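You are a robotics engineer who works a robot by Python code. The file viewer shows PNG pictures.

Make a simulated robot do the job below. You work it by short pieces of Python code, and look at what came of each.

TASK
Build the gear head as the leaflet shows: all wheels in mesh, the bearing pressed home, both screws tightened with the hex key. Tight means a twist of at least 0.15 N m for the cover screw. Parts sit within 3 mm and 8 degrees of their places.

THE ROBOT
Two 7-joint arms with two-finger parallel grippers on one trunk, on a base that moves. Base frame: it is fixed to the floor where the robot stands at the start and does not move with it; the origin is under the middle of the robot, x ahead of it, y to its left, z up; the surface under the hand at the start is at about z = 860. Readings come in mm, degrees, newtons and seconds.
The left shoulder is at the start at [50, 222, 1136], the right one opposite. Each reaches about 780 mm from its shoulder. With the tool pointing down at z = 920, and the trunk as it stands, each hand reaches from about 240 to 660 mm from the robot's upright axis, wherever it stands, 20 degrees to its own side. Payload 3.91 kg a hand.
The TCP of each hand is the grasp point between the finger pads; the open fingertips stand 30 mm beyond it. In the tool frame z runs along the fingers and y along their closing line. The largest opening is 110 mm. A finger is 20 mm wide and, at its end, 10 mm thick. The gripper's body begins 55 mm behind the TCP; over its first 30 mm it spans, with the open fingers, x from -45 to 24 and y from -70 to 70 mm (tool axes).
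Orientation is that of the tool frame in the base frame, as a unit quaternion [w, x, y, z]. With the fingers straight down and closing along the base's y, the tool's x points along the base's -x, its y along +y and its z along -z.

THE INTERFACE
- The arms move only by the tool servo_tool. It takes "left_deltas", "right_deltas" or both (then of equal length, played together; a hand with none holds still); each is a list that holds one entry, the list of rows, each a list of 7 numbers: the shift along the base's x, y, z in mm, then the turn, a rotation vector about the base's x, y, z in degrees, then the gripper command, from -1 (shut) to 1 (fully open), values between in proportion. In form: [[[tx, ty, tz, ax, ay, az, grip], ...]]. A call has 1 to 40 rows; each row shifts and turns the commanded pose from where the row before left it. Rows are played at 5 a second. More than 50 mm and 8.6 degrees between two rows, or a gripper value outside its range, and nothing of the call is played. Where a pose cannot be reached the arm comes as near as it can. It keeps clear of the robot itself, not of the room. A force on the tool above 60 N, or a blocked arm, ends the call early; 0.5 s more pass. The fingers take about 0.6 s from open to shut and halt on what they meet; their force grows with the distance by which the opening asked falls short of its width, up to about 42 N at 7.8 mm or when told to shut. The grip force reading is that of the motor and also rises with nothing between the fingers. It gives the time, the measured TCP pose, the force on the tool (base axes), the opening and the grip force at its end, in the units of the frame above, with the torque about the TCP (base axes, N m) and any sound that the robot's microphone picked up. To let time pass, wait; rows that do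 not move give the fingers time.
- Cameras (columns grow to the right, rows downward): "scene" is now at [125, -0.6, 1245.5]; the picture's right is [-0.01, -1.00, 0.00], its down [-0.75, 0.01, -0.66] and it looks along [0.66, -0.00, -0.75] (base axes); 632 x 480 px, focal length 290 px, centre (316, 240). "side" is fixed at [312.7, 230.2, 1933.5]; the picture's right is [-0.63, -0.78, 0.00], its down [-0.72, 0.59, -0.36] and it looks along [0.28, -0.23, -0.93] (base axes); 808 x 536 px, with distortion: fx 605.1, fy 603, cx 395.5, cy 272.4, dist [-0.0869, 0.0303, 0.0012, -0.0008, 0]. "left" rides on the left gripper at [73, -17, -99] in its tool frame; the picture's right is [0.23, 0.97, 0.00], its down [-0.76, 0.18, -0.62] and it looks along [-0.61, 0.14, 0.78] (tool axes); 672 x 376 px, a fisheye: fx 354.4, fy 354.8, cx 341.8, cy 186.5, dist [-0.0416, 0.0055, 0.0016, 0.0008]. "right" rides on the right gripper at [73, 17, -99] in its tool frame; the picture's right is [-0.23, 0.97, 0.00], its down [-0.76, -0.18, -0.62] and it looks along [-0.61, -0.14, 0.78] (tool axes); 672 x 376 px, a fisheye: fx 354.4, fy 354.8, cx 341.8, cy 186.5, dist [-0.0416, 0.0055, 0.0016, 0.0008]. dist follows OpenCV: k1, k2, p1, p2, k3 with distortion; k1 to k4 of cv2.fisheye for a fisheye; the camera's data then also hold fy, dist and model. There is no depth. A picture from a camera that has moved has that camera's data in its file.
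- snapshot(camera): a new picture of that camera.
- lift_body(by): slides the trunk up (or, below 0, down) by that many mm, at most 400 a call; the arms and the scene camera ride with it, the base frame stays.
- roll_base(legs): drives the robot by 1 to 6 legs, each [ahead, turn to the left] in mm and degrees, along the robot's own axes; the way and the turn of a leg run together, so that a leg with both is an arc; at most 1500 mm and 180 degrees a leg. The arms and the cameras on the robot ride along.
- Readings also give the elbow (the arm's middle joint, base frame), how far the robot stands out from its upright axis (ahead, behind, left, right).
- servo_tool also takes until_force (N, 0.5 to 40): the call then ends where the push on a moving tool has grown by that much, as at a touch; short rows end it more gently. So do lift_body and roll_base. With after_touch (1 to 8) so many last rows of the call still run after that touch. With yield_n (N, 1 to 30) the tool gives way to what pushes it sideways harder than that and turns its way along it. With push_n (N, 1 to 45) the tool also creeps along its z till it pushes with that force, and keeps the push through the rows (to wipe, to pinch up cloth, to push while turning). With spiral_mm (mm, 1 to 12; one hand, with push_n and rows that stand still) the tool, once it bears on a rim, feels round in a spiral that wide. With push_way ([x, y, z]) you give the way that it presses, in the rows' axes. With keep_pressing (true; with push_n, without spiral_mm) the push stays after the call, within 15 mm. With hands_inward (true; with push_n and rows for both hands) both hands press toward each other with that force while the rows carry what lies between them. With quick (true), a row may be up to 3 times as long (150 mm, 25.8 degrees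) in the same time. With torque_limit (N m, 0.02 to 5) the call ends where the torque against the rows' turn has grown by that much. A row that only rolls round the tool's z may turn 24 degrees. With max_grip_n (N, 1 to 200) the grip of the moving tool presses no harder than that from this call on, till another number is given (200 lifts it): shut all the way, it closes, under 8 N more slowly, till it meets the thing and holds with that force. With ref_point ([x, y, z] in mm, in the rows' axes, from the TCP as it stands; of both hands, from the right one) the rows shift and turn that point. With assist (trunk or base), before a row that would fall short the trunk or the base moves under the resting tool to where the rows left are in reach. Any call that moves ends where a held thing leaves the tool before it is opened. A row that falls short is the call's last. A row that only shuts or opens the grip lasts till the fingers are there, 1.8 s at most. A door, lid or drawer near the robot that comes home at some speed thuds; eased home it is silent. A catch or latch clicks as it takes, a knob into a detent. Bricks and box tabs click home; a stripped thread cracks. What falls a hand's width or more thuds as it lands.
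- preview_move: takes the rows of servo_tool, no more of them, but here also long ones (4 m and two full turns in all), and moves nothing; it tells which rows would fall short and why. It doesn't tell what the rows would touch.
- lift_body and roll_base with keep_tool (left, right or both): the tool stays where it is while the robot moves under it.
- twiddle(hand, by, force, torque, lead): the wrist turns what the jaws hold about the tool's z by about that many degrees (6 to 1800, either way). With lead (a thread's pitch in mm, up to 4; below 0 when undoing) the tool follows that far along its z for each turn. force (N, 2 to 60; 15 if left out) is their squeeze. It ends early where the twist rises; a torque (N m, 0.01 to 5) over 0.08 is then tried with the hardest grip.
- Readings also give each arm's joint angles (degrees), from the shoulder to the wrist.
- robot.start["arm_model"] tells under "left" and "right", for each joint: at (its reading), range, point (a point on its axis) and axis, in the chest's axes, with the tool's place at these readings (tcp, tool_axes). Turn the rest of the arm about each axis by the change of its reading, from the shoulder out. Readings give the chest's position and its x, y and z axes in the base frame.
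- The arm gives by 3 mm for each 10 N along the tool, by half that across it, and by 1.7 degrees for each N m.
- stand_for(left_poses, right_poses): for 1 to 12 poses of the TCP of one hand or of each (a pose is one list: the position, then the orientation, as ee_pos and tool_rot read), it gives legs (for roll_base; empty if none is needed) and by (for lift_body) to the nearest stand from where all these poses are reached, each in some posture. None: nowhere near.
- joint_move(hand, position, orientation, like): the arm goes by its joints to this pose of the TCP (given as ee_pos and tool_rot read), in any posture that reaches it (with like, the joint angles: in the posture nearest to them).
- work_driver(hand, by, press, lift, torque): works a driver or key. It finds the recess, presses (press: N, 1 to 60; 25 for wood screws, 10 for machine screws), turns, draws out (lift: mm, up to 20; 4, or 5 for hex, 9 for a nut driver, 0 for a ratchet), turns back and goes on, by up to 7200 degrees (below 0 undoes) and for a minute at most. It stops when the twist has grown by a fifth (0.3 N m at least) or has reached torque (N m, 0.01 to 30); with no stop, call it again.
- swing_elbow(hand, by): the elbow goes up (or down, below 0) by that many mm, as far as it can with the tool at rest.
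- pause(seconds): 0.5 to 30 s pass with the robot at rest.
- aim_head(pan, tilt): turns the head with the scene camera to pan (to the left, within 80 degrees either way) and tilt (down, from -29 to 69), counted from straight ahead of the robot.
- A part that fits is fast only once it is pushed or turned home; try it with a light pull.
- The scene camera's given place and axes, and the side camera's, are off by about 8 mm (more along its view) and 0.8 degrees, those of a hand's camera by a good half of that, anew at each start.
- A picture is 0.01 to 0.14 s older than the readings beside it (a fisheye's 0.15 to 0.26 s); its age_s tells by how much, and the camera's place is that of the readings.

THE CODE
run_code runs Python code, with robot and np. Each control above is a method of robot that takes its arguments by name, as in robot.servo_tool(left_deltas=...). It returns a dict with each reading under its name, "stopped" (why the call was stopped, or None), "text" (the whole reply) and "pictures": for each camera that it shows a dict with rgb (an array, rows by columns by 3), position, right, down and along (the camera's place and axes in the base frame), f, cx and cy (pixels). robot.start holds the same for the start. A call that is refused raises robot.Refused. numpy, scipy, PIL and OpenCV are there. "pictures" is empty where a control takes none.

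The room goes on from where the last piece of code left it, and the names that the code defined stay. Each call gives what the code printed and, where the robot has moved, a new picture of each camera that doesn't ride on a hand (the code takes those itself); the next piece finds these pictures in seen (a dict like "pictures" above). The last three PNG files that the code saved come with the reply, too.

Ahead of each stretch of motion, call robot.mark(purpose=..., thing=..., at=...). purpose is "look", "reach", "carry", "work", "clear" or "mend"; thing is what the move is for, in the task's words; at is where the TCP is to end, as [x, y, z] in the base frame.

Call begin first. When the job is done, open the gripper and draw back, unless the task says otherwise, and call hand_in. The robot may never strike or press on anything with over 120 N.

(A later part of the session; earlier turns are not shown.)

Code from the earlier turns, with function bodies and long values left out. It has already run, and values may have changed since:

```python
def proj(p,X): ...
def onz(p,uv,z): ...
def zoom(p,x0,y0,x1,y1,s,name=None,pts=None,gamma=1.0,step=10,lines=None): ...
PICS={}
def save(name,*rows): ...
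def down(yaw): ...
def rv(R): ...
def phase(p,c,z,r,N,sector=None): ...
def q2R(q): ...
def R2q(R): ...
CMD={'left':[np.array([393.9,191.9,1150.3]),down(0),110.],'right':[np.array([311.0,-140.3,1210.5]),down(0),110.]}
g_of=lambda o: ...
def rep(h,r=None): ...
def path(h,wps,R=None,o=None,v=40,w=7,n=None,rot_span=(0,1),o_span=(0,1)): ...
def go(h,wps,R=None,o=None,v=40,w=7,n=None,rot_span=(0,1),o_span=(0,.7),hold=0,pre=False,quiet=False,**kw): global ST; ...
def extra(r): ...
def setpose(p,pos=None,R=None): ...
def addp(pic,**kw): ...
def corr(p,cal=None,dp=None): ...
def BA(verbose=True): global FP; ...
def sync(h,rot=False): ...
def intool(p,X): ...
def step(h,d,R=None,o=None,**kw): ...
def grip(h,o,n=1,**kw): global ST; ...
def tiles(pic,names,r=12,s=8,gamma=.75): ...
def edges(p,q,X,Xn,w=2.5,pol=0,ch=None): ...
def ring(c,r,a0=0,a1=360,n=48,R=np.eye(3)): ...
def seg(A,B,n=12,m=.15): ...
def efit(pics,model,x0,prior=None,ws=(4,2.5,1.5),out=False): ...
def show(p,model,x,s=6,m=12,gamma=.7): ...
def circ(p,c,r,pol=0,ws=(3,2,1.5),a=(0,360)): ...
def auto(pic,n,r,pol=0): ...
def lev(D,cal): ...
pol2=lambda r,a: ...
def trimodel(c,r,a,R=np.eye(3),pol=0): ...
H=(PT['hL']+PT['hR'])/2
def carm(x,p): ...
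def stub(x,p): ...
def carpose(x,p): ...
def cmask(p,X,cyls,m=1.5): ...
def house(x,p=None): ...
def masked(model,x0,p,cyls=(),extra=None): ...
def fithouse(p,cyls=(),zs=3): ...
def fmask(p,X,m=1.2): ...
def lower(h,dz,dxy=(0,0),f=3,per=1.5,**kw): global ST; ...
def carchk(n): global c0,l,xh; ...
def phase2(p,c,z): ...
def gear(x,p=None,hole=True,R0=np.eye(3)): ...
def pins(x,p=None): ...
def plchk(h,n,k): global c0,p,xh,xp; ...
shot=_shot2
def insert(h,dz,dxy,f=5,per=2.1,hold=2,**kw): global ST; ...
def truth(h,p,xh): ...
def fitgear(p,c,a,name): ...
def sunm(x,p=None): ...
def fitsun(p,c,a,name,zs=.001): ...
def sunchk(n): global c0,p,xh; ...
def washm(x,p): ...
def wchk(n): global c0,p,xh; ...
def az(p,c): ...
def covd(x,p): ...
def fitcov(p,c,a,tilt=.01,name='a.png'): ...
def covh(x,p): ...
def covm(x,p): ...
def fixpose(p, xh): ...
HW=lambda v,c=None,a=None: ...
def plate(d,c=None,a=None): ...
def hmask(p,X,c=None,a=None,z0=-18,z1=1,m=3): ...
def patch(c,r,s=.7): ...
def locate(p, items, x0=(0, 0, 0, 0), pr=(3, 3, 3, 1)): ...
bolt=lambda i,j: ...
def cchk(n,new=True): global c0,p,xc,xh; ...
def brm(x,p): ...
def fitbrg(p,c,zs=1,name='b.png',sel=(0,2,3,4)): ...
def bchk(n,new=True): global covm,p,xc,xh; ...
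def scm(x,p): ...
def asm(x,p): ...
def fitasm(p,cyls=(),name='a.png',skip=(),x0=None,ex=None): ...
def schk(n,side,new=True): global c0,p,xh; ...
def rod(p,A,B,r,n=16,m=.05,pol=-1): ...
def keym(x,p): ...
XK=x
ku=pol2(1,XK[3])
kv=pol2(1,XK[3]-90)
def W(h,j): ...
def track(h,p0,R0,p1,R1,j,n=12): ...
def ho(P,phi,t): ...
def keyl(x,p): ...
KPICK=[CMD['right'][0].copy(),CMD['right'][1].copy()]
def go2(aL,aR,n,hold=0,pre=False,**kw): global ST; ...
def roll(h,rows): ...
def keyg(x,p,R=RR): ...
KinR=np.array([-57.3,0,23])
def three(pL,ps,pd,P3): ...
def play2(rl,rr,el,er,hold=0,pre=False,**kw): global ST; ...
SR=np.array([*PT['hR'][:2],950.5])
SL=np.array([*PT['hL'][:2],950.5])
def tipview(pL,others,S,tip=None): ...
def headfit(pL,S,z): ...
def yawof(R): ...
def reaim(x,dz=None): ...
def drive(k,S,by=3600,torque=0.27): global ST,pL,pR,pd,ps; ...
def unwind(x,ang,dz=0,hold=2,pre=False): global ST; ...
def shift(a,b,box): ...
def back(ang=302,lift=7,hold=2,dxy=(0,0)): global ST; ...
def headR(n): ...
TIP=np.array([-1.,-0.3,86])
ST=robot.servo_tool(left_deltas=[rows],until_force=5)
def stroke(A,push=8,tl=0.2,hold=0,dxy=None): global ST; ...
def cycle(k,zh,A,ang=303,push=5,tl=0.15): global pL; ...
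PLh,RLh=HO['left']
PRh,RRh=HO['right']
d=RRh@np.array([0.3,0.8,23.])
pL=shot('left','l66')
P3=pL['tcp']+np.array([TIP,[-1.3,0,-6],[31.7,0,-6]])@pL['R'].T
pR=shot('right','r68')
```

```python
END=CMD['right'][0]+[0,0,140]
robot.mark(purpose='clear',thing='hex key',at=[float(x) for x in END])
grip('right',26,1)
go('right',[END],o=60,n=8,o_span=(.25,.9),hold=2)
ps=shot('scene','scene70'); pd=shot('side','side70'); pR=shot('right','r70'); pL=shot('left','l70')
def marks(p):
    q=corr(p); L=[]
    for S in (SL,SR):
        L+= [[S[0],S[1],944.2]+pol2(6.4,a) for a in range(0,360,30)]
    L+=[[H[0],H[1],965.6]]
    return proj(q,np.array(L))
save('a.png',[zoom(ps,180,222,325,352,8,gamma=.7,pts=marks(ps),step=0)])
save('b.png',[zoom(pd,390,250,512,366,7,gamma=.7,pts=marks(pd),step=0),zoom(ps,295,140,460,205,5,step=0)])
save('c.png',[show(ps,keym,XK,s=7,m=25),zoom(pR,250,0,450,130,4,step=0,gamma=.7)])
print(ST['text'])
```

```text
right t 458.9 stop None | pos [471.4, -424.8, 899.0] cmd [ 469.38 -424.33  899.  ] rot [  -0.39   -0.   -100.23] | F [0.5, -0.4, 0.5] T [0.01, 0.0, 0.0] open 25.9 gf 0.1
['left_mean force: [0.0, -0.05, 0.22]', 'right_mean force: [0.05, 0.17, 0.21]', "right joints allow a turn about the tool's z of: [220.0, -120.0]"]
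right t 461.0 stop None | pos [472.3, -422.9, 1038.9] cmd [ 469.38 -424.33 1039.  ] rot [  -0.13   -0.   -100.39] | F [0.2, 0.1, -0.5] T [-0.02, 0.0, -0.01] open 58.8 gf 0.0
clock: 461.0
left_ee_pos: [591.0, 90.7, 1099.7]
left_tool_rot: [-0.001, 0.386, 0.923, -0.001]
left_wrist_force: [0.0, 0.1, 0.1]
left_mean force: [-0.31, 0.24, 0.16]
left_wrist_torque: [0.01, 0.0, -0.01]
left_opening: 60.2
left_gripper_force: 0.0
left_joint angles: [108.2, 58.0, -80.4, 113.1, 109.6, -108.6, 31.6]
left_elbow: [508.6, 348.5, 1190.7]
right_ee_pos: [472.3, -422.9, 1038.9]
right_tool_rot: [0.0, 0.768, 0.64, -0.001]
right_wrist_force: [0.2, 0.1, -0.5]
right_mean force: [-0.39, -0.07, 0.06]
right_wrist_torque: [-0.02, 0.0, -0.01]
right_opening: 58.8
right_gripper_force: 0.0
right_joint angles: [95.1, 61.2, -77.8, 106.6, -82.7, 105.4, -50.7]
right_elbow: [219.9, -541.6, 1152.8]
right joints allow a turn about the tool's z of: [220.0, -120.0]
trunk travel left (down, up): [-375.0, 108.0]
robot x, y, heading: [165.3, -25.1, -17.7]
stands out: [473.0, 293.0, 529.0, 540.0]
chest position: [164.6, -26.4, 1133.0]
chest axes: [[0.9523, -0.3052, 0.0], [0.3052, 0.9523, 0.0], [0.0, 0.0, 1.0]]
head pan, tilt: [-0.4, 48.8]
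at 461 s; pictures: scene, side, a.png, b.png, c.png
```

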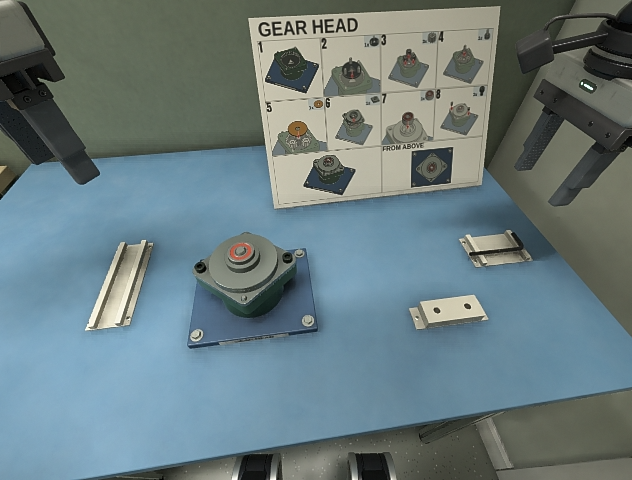

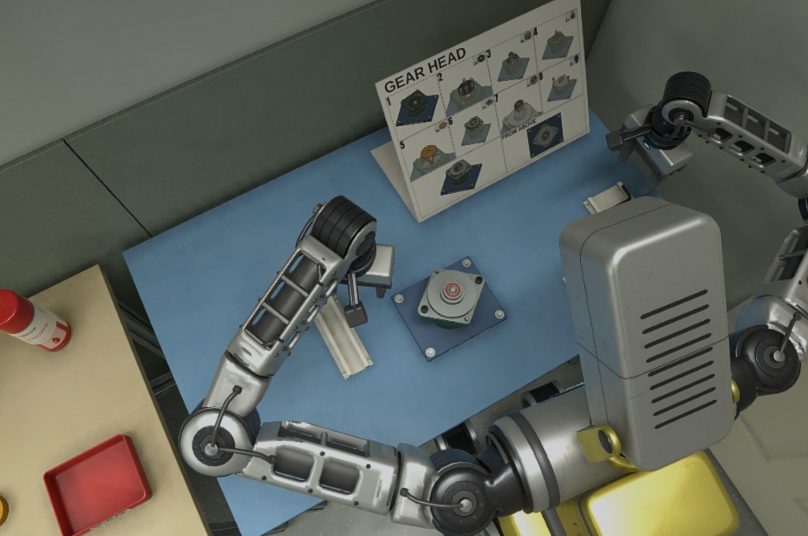

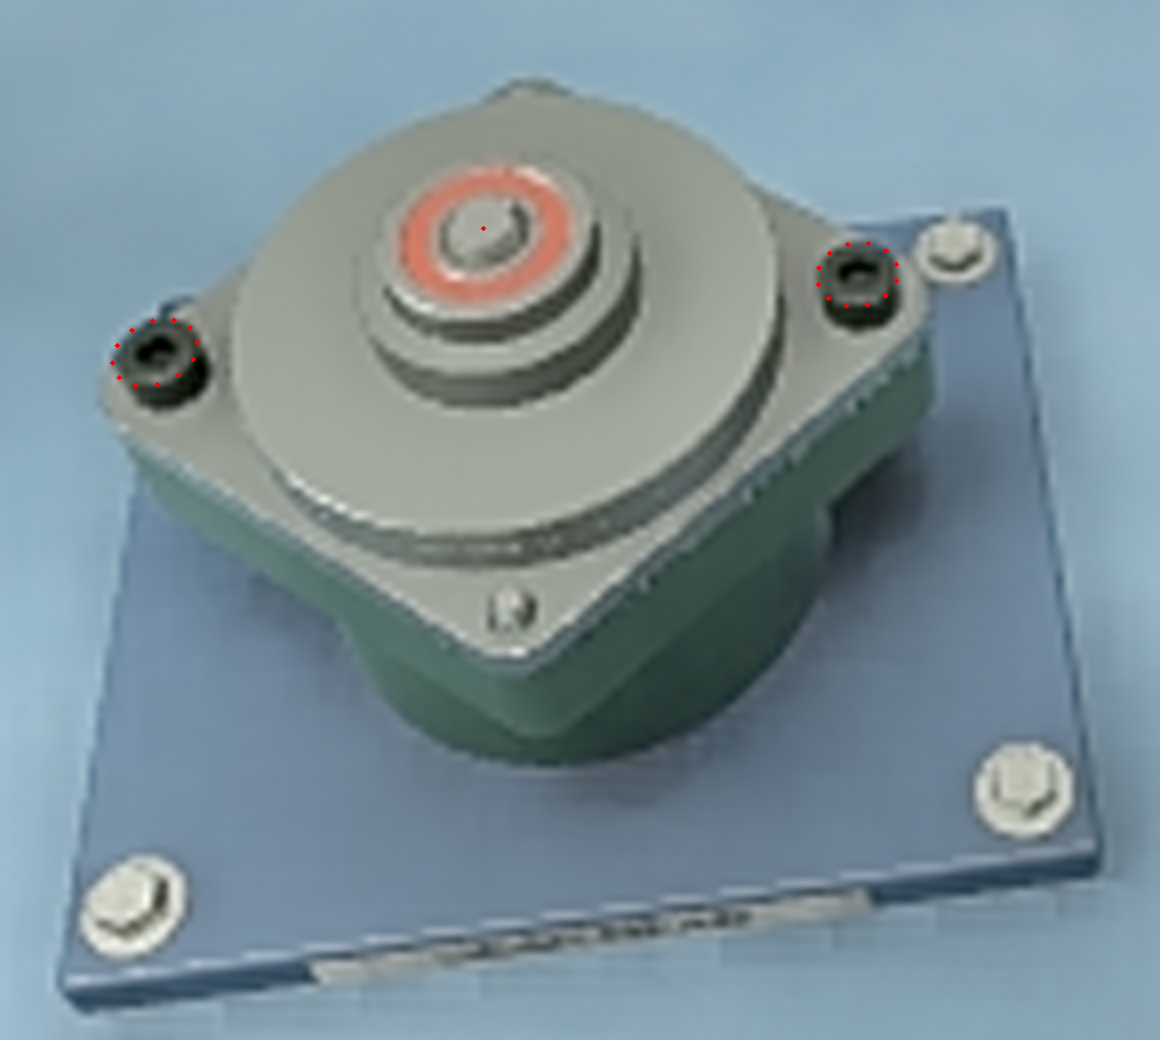

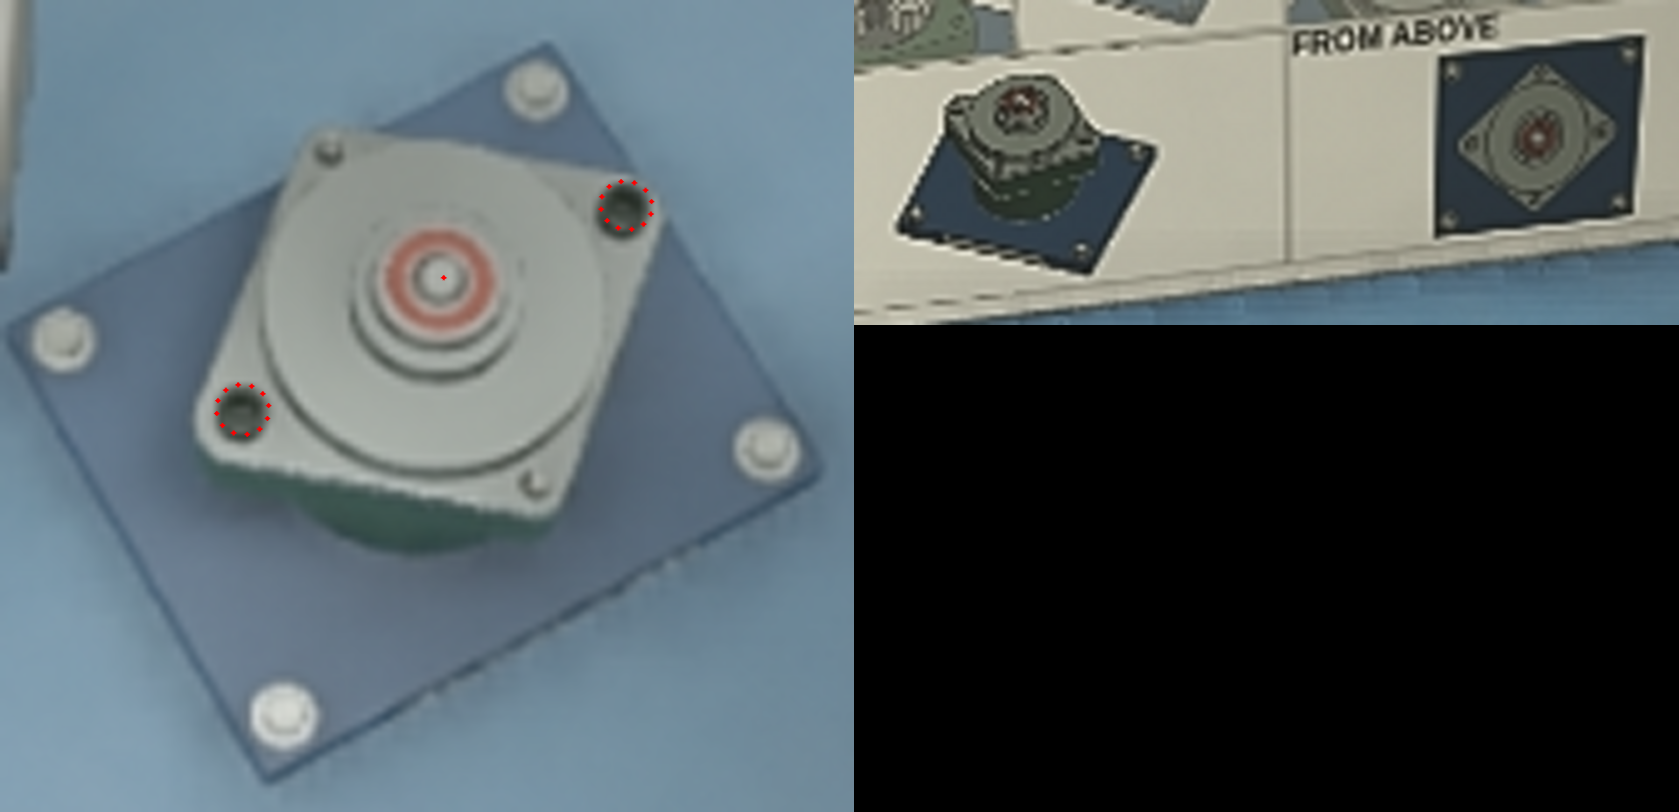

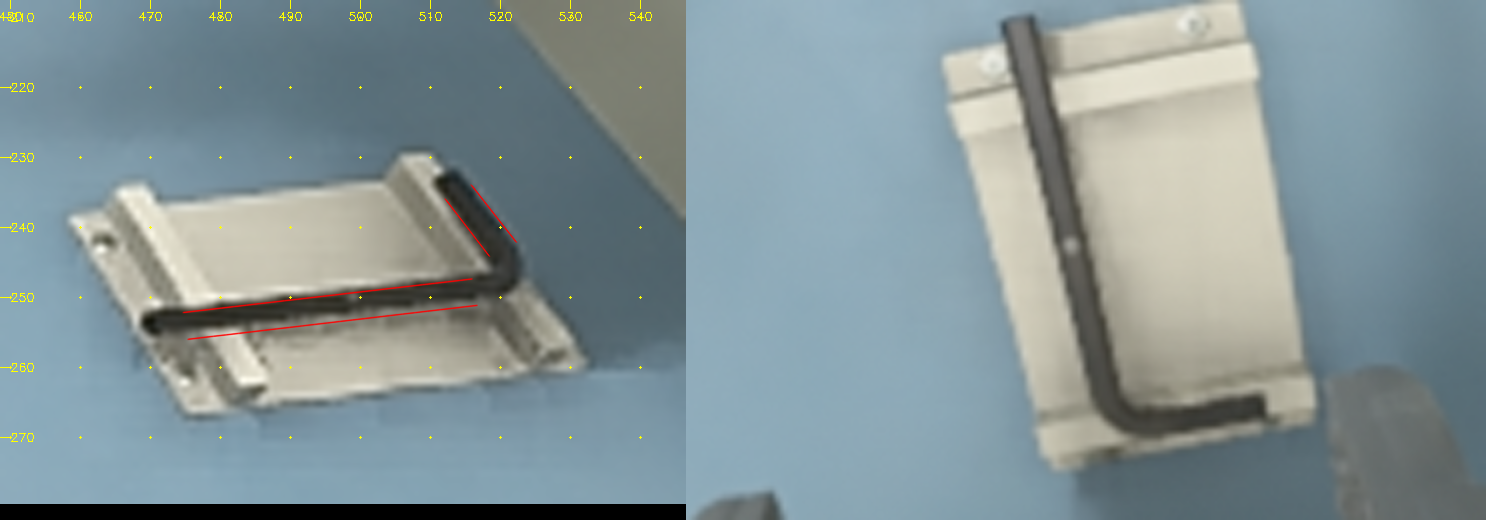

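```python
a=zoom(PICS['r31'],130,60,215,135,9,step=0)[::-1,::-1]
b=zoom(PICS['r65'],135,45,230,130,8,step=0)[::-1,::-1]
c=zoom(PICS['scene70'],185,226,305,322,7,step=0)
save('a.png',[np.ascontiguousarray(a),c])
```

```text
at 461 s; pictures: a.png
```

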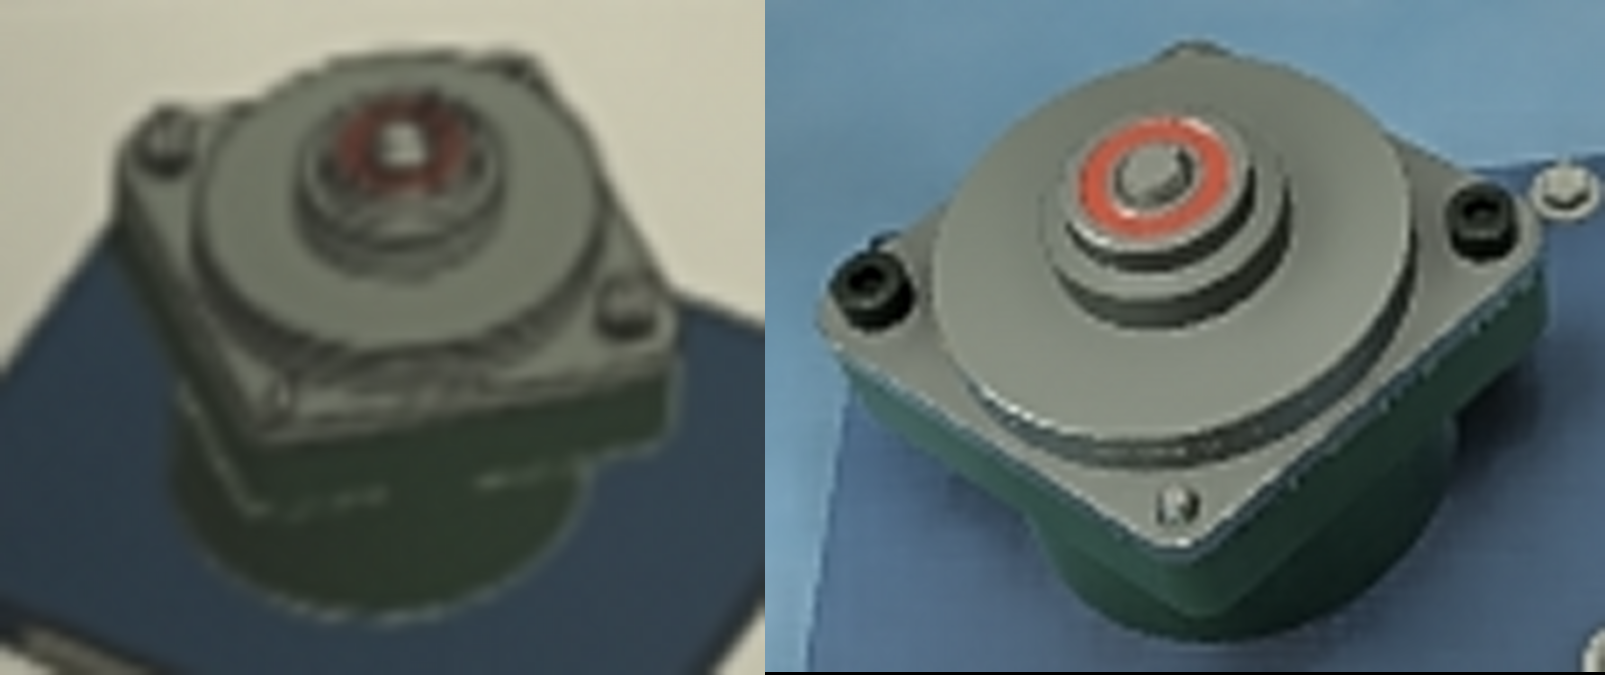

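Request:
hand_in()

```text
Handed in.
```

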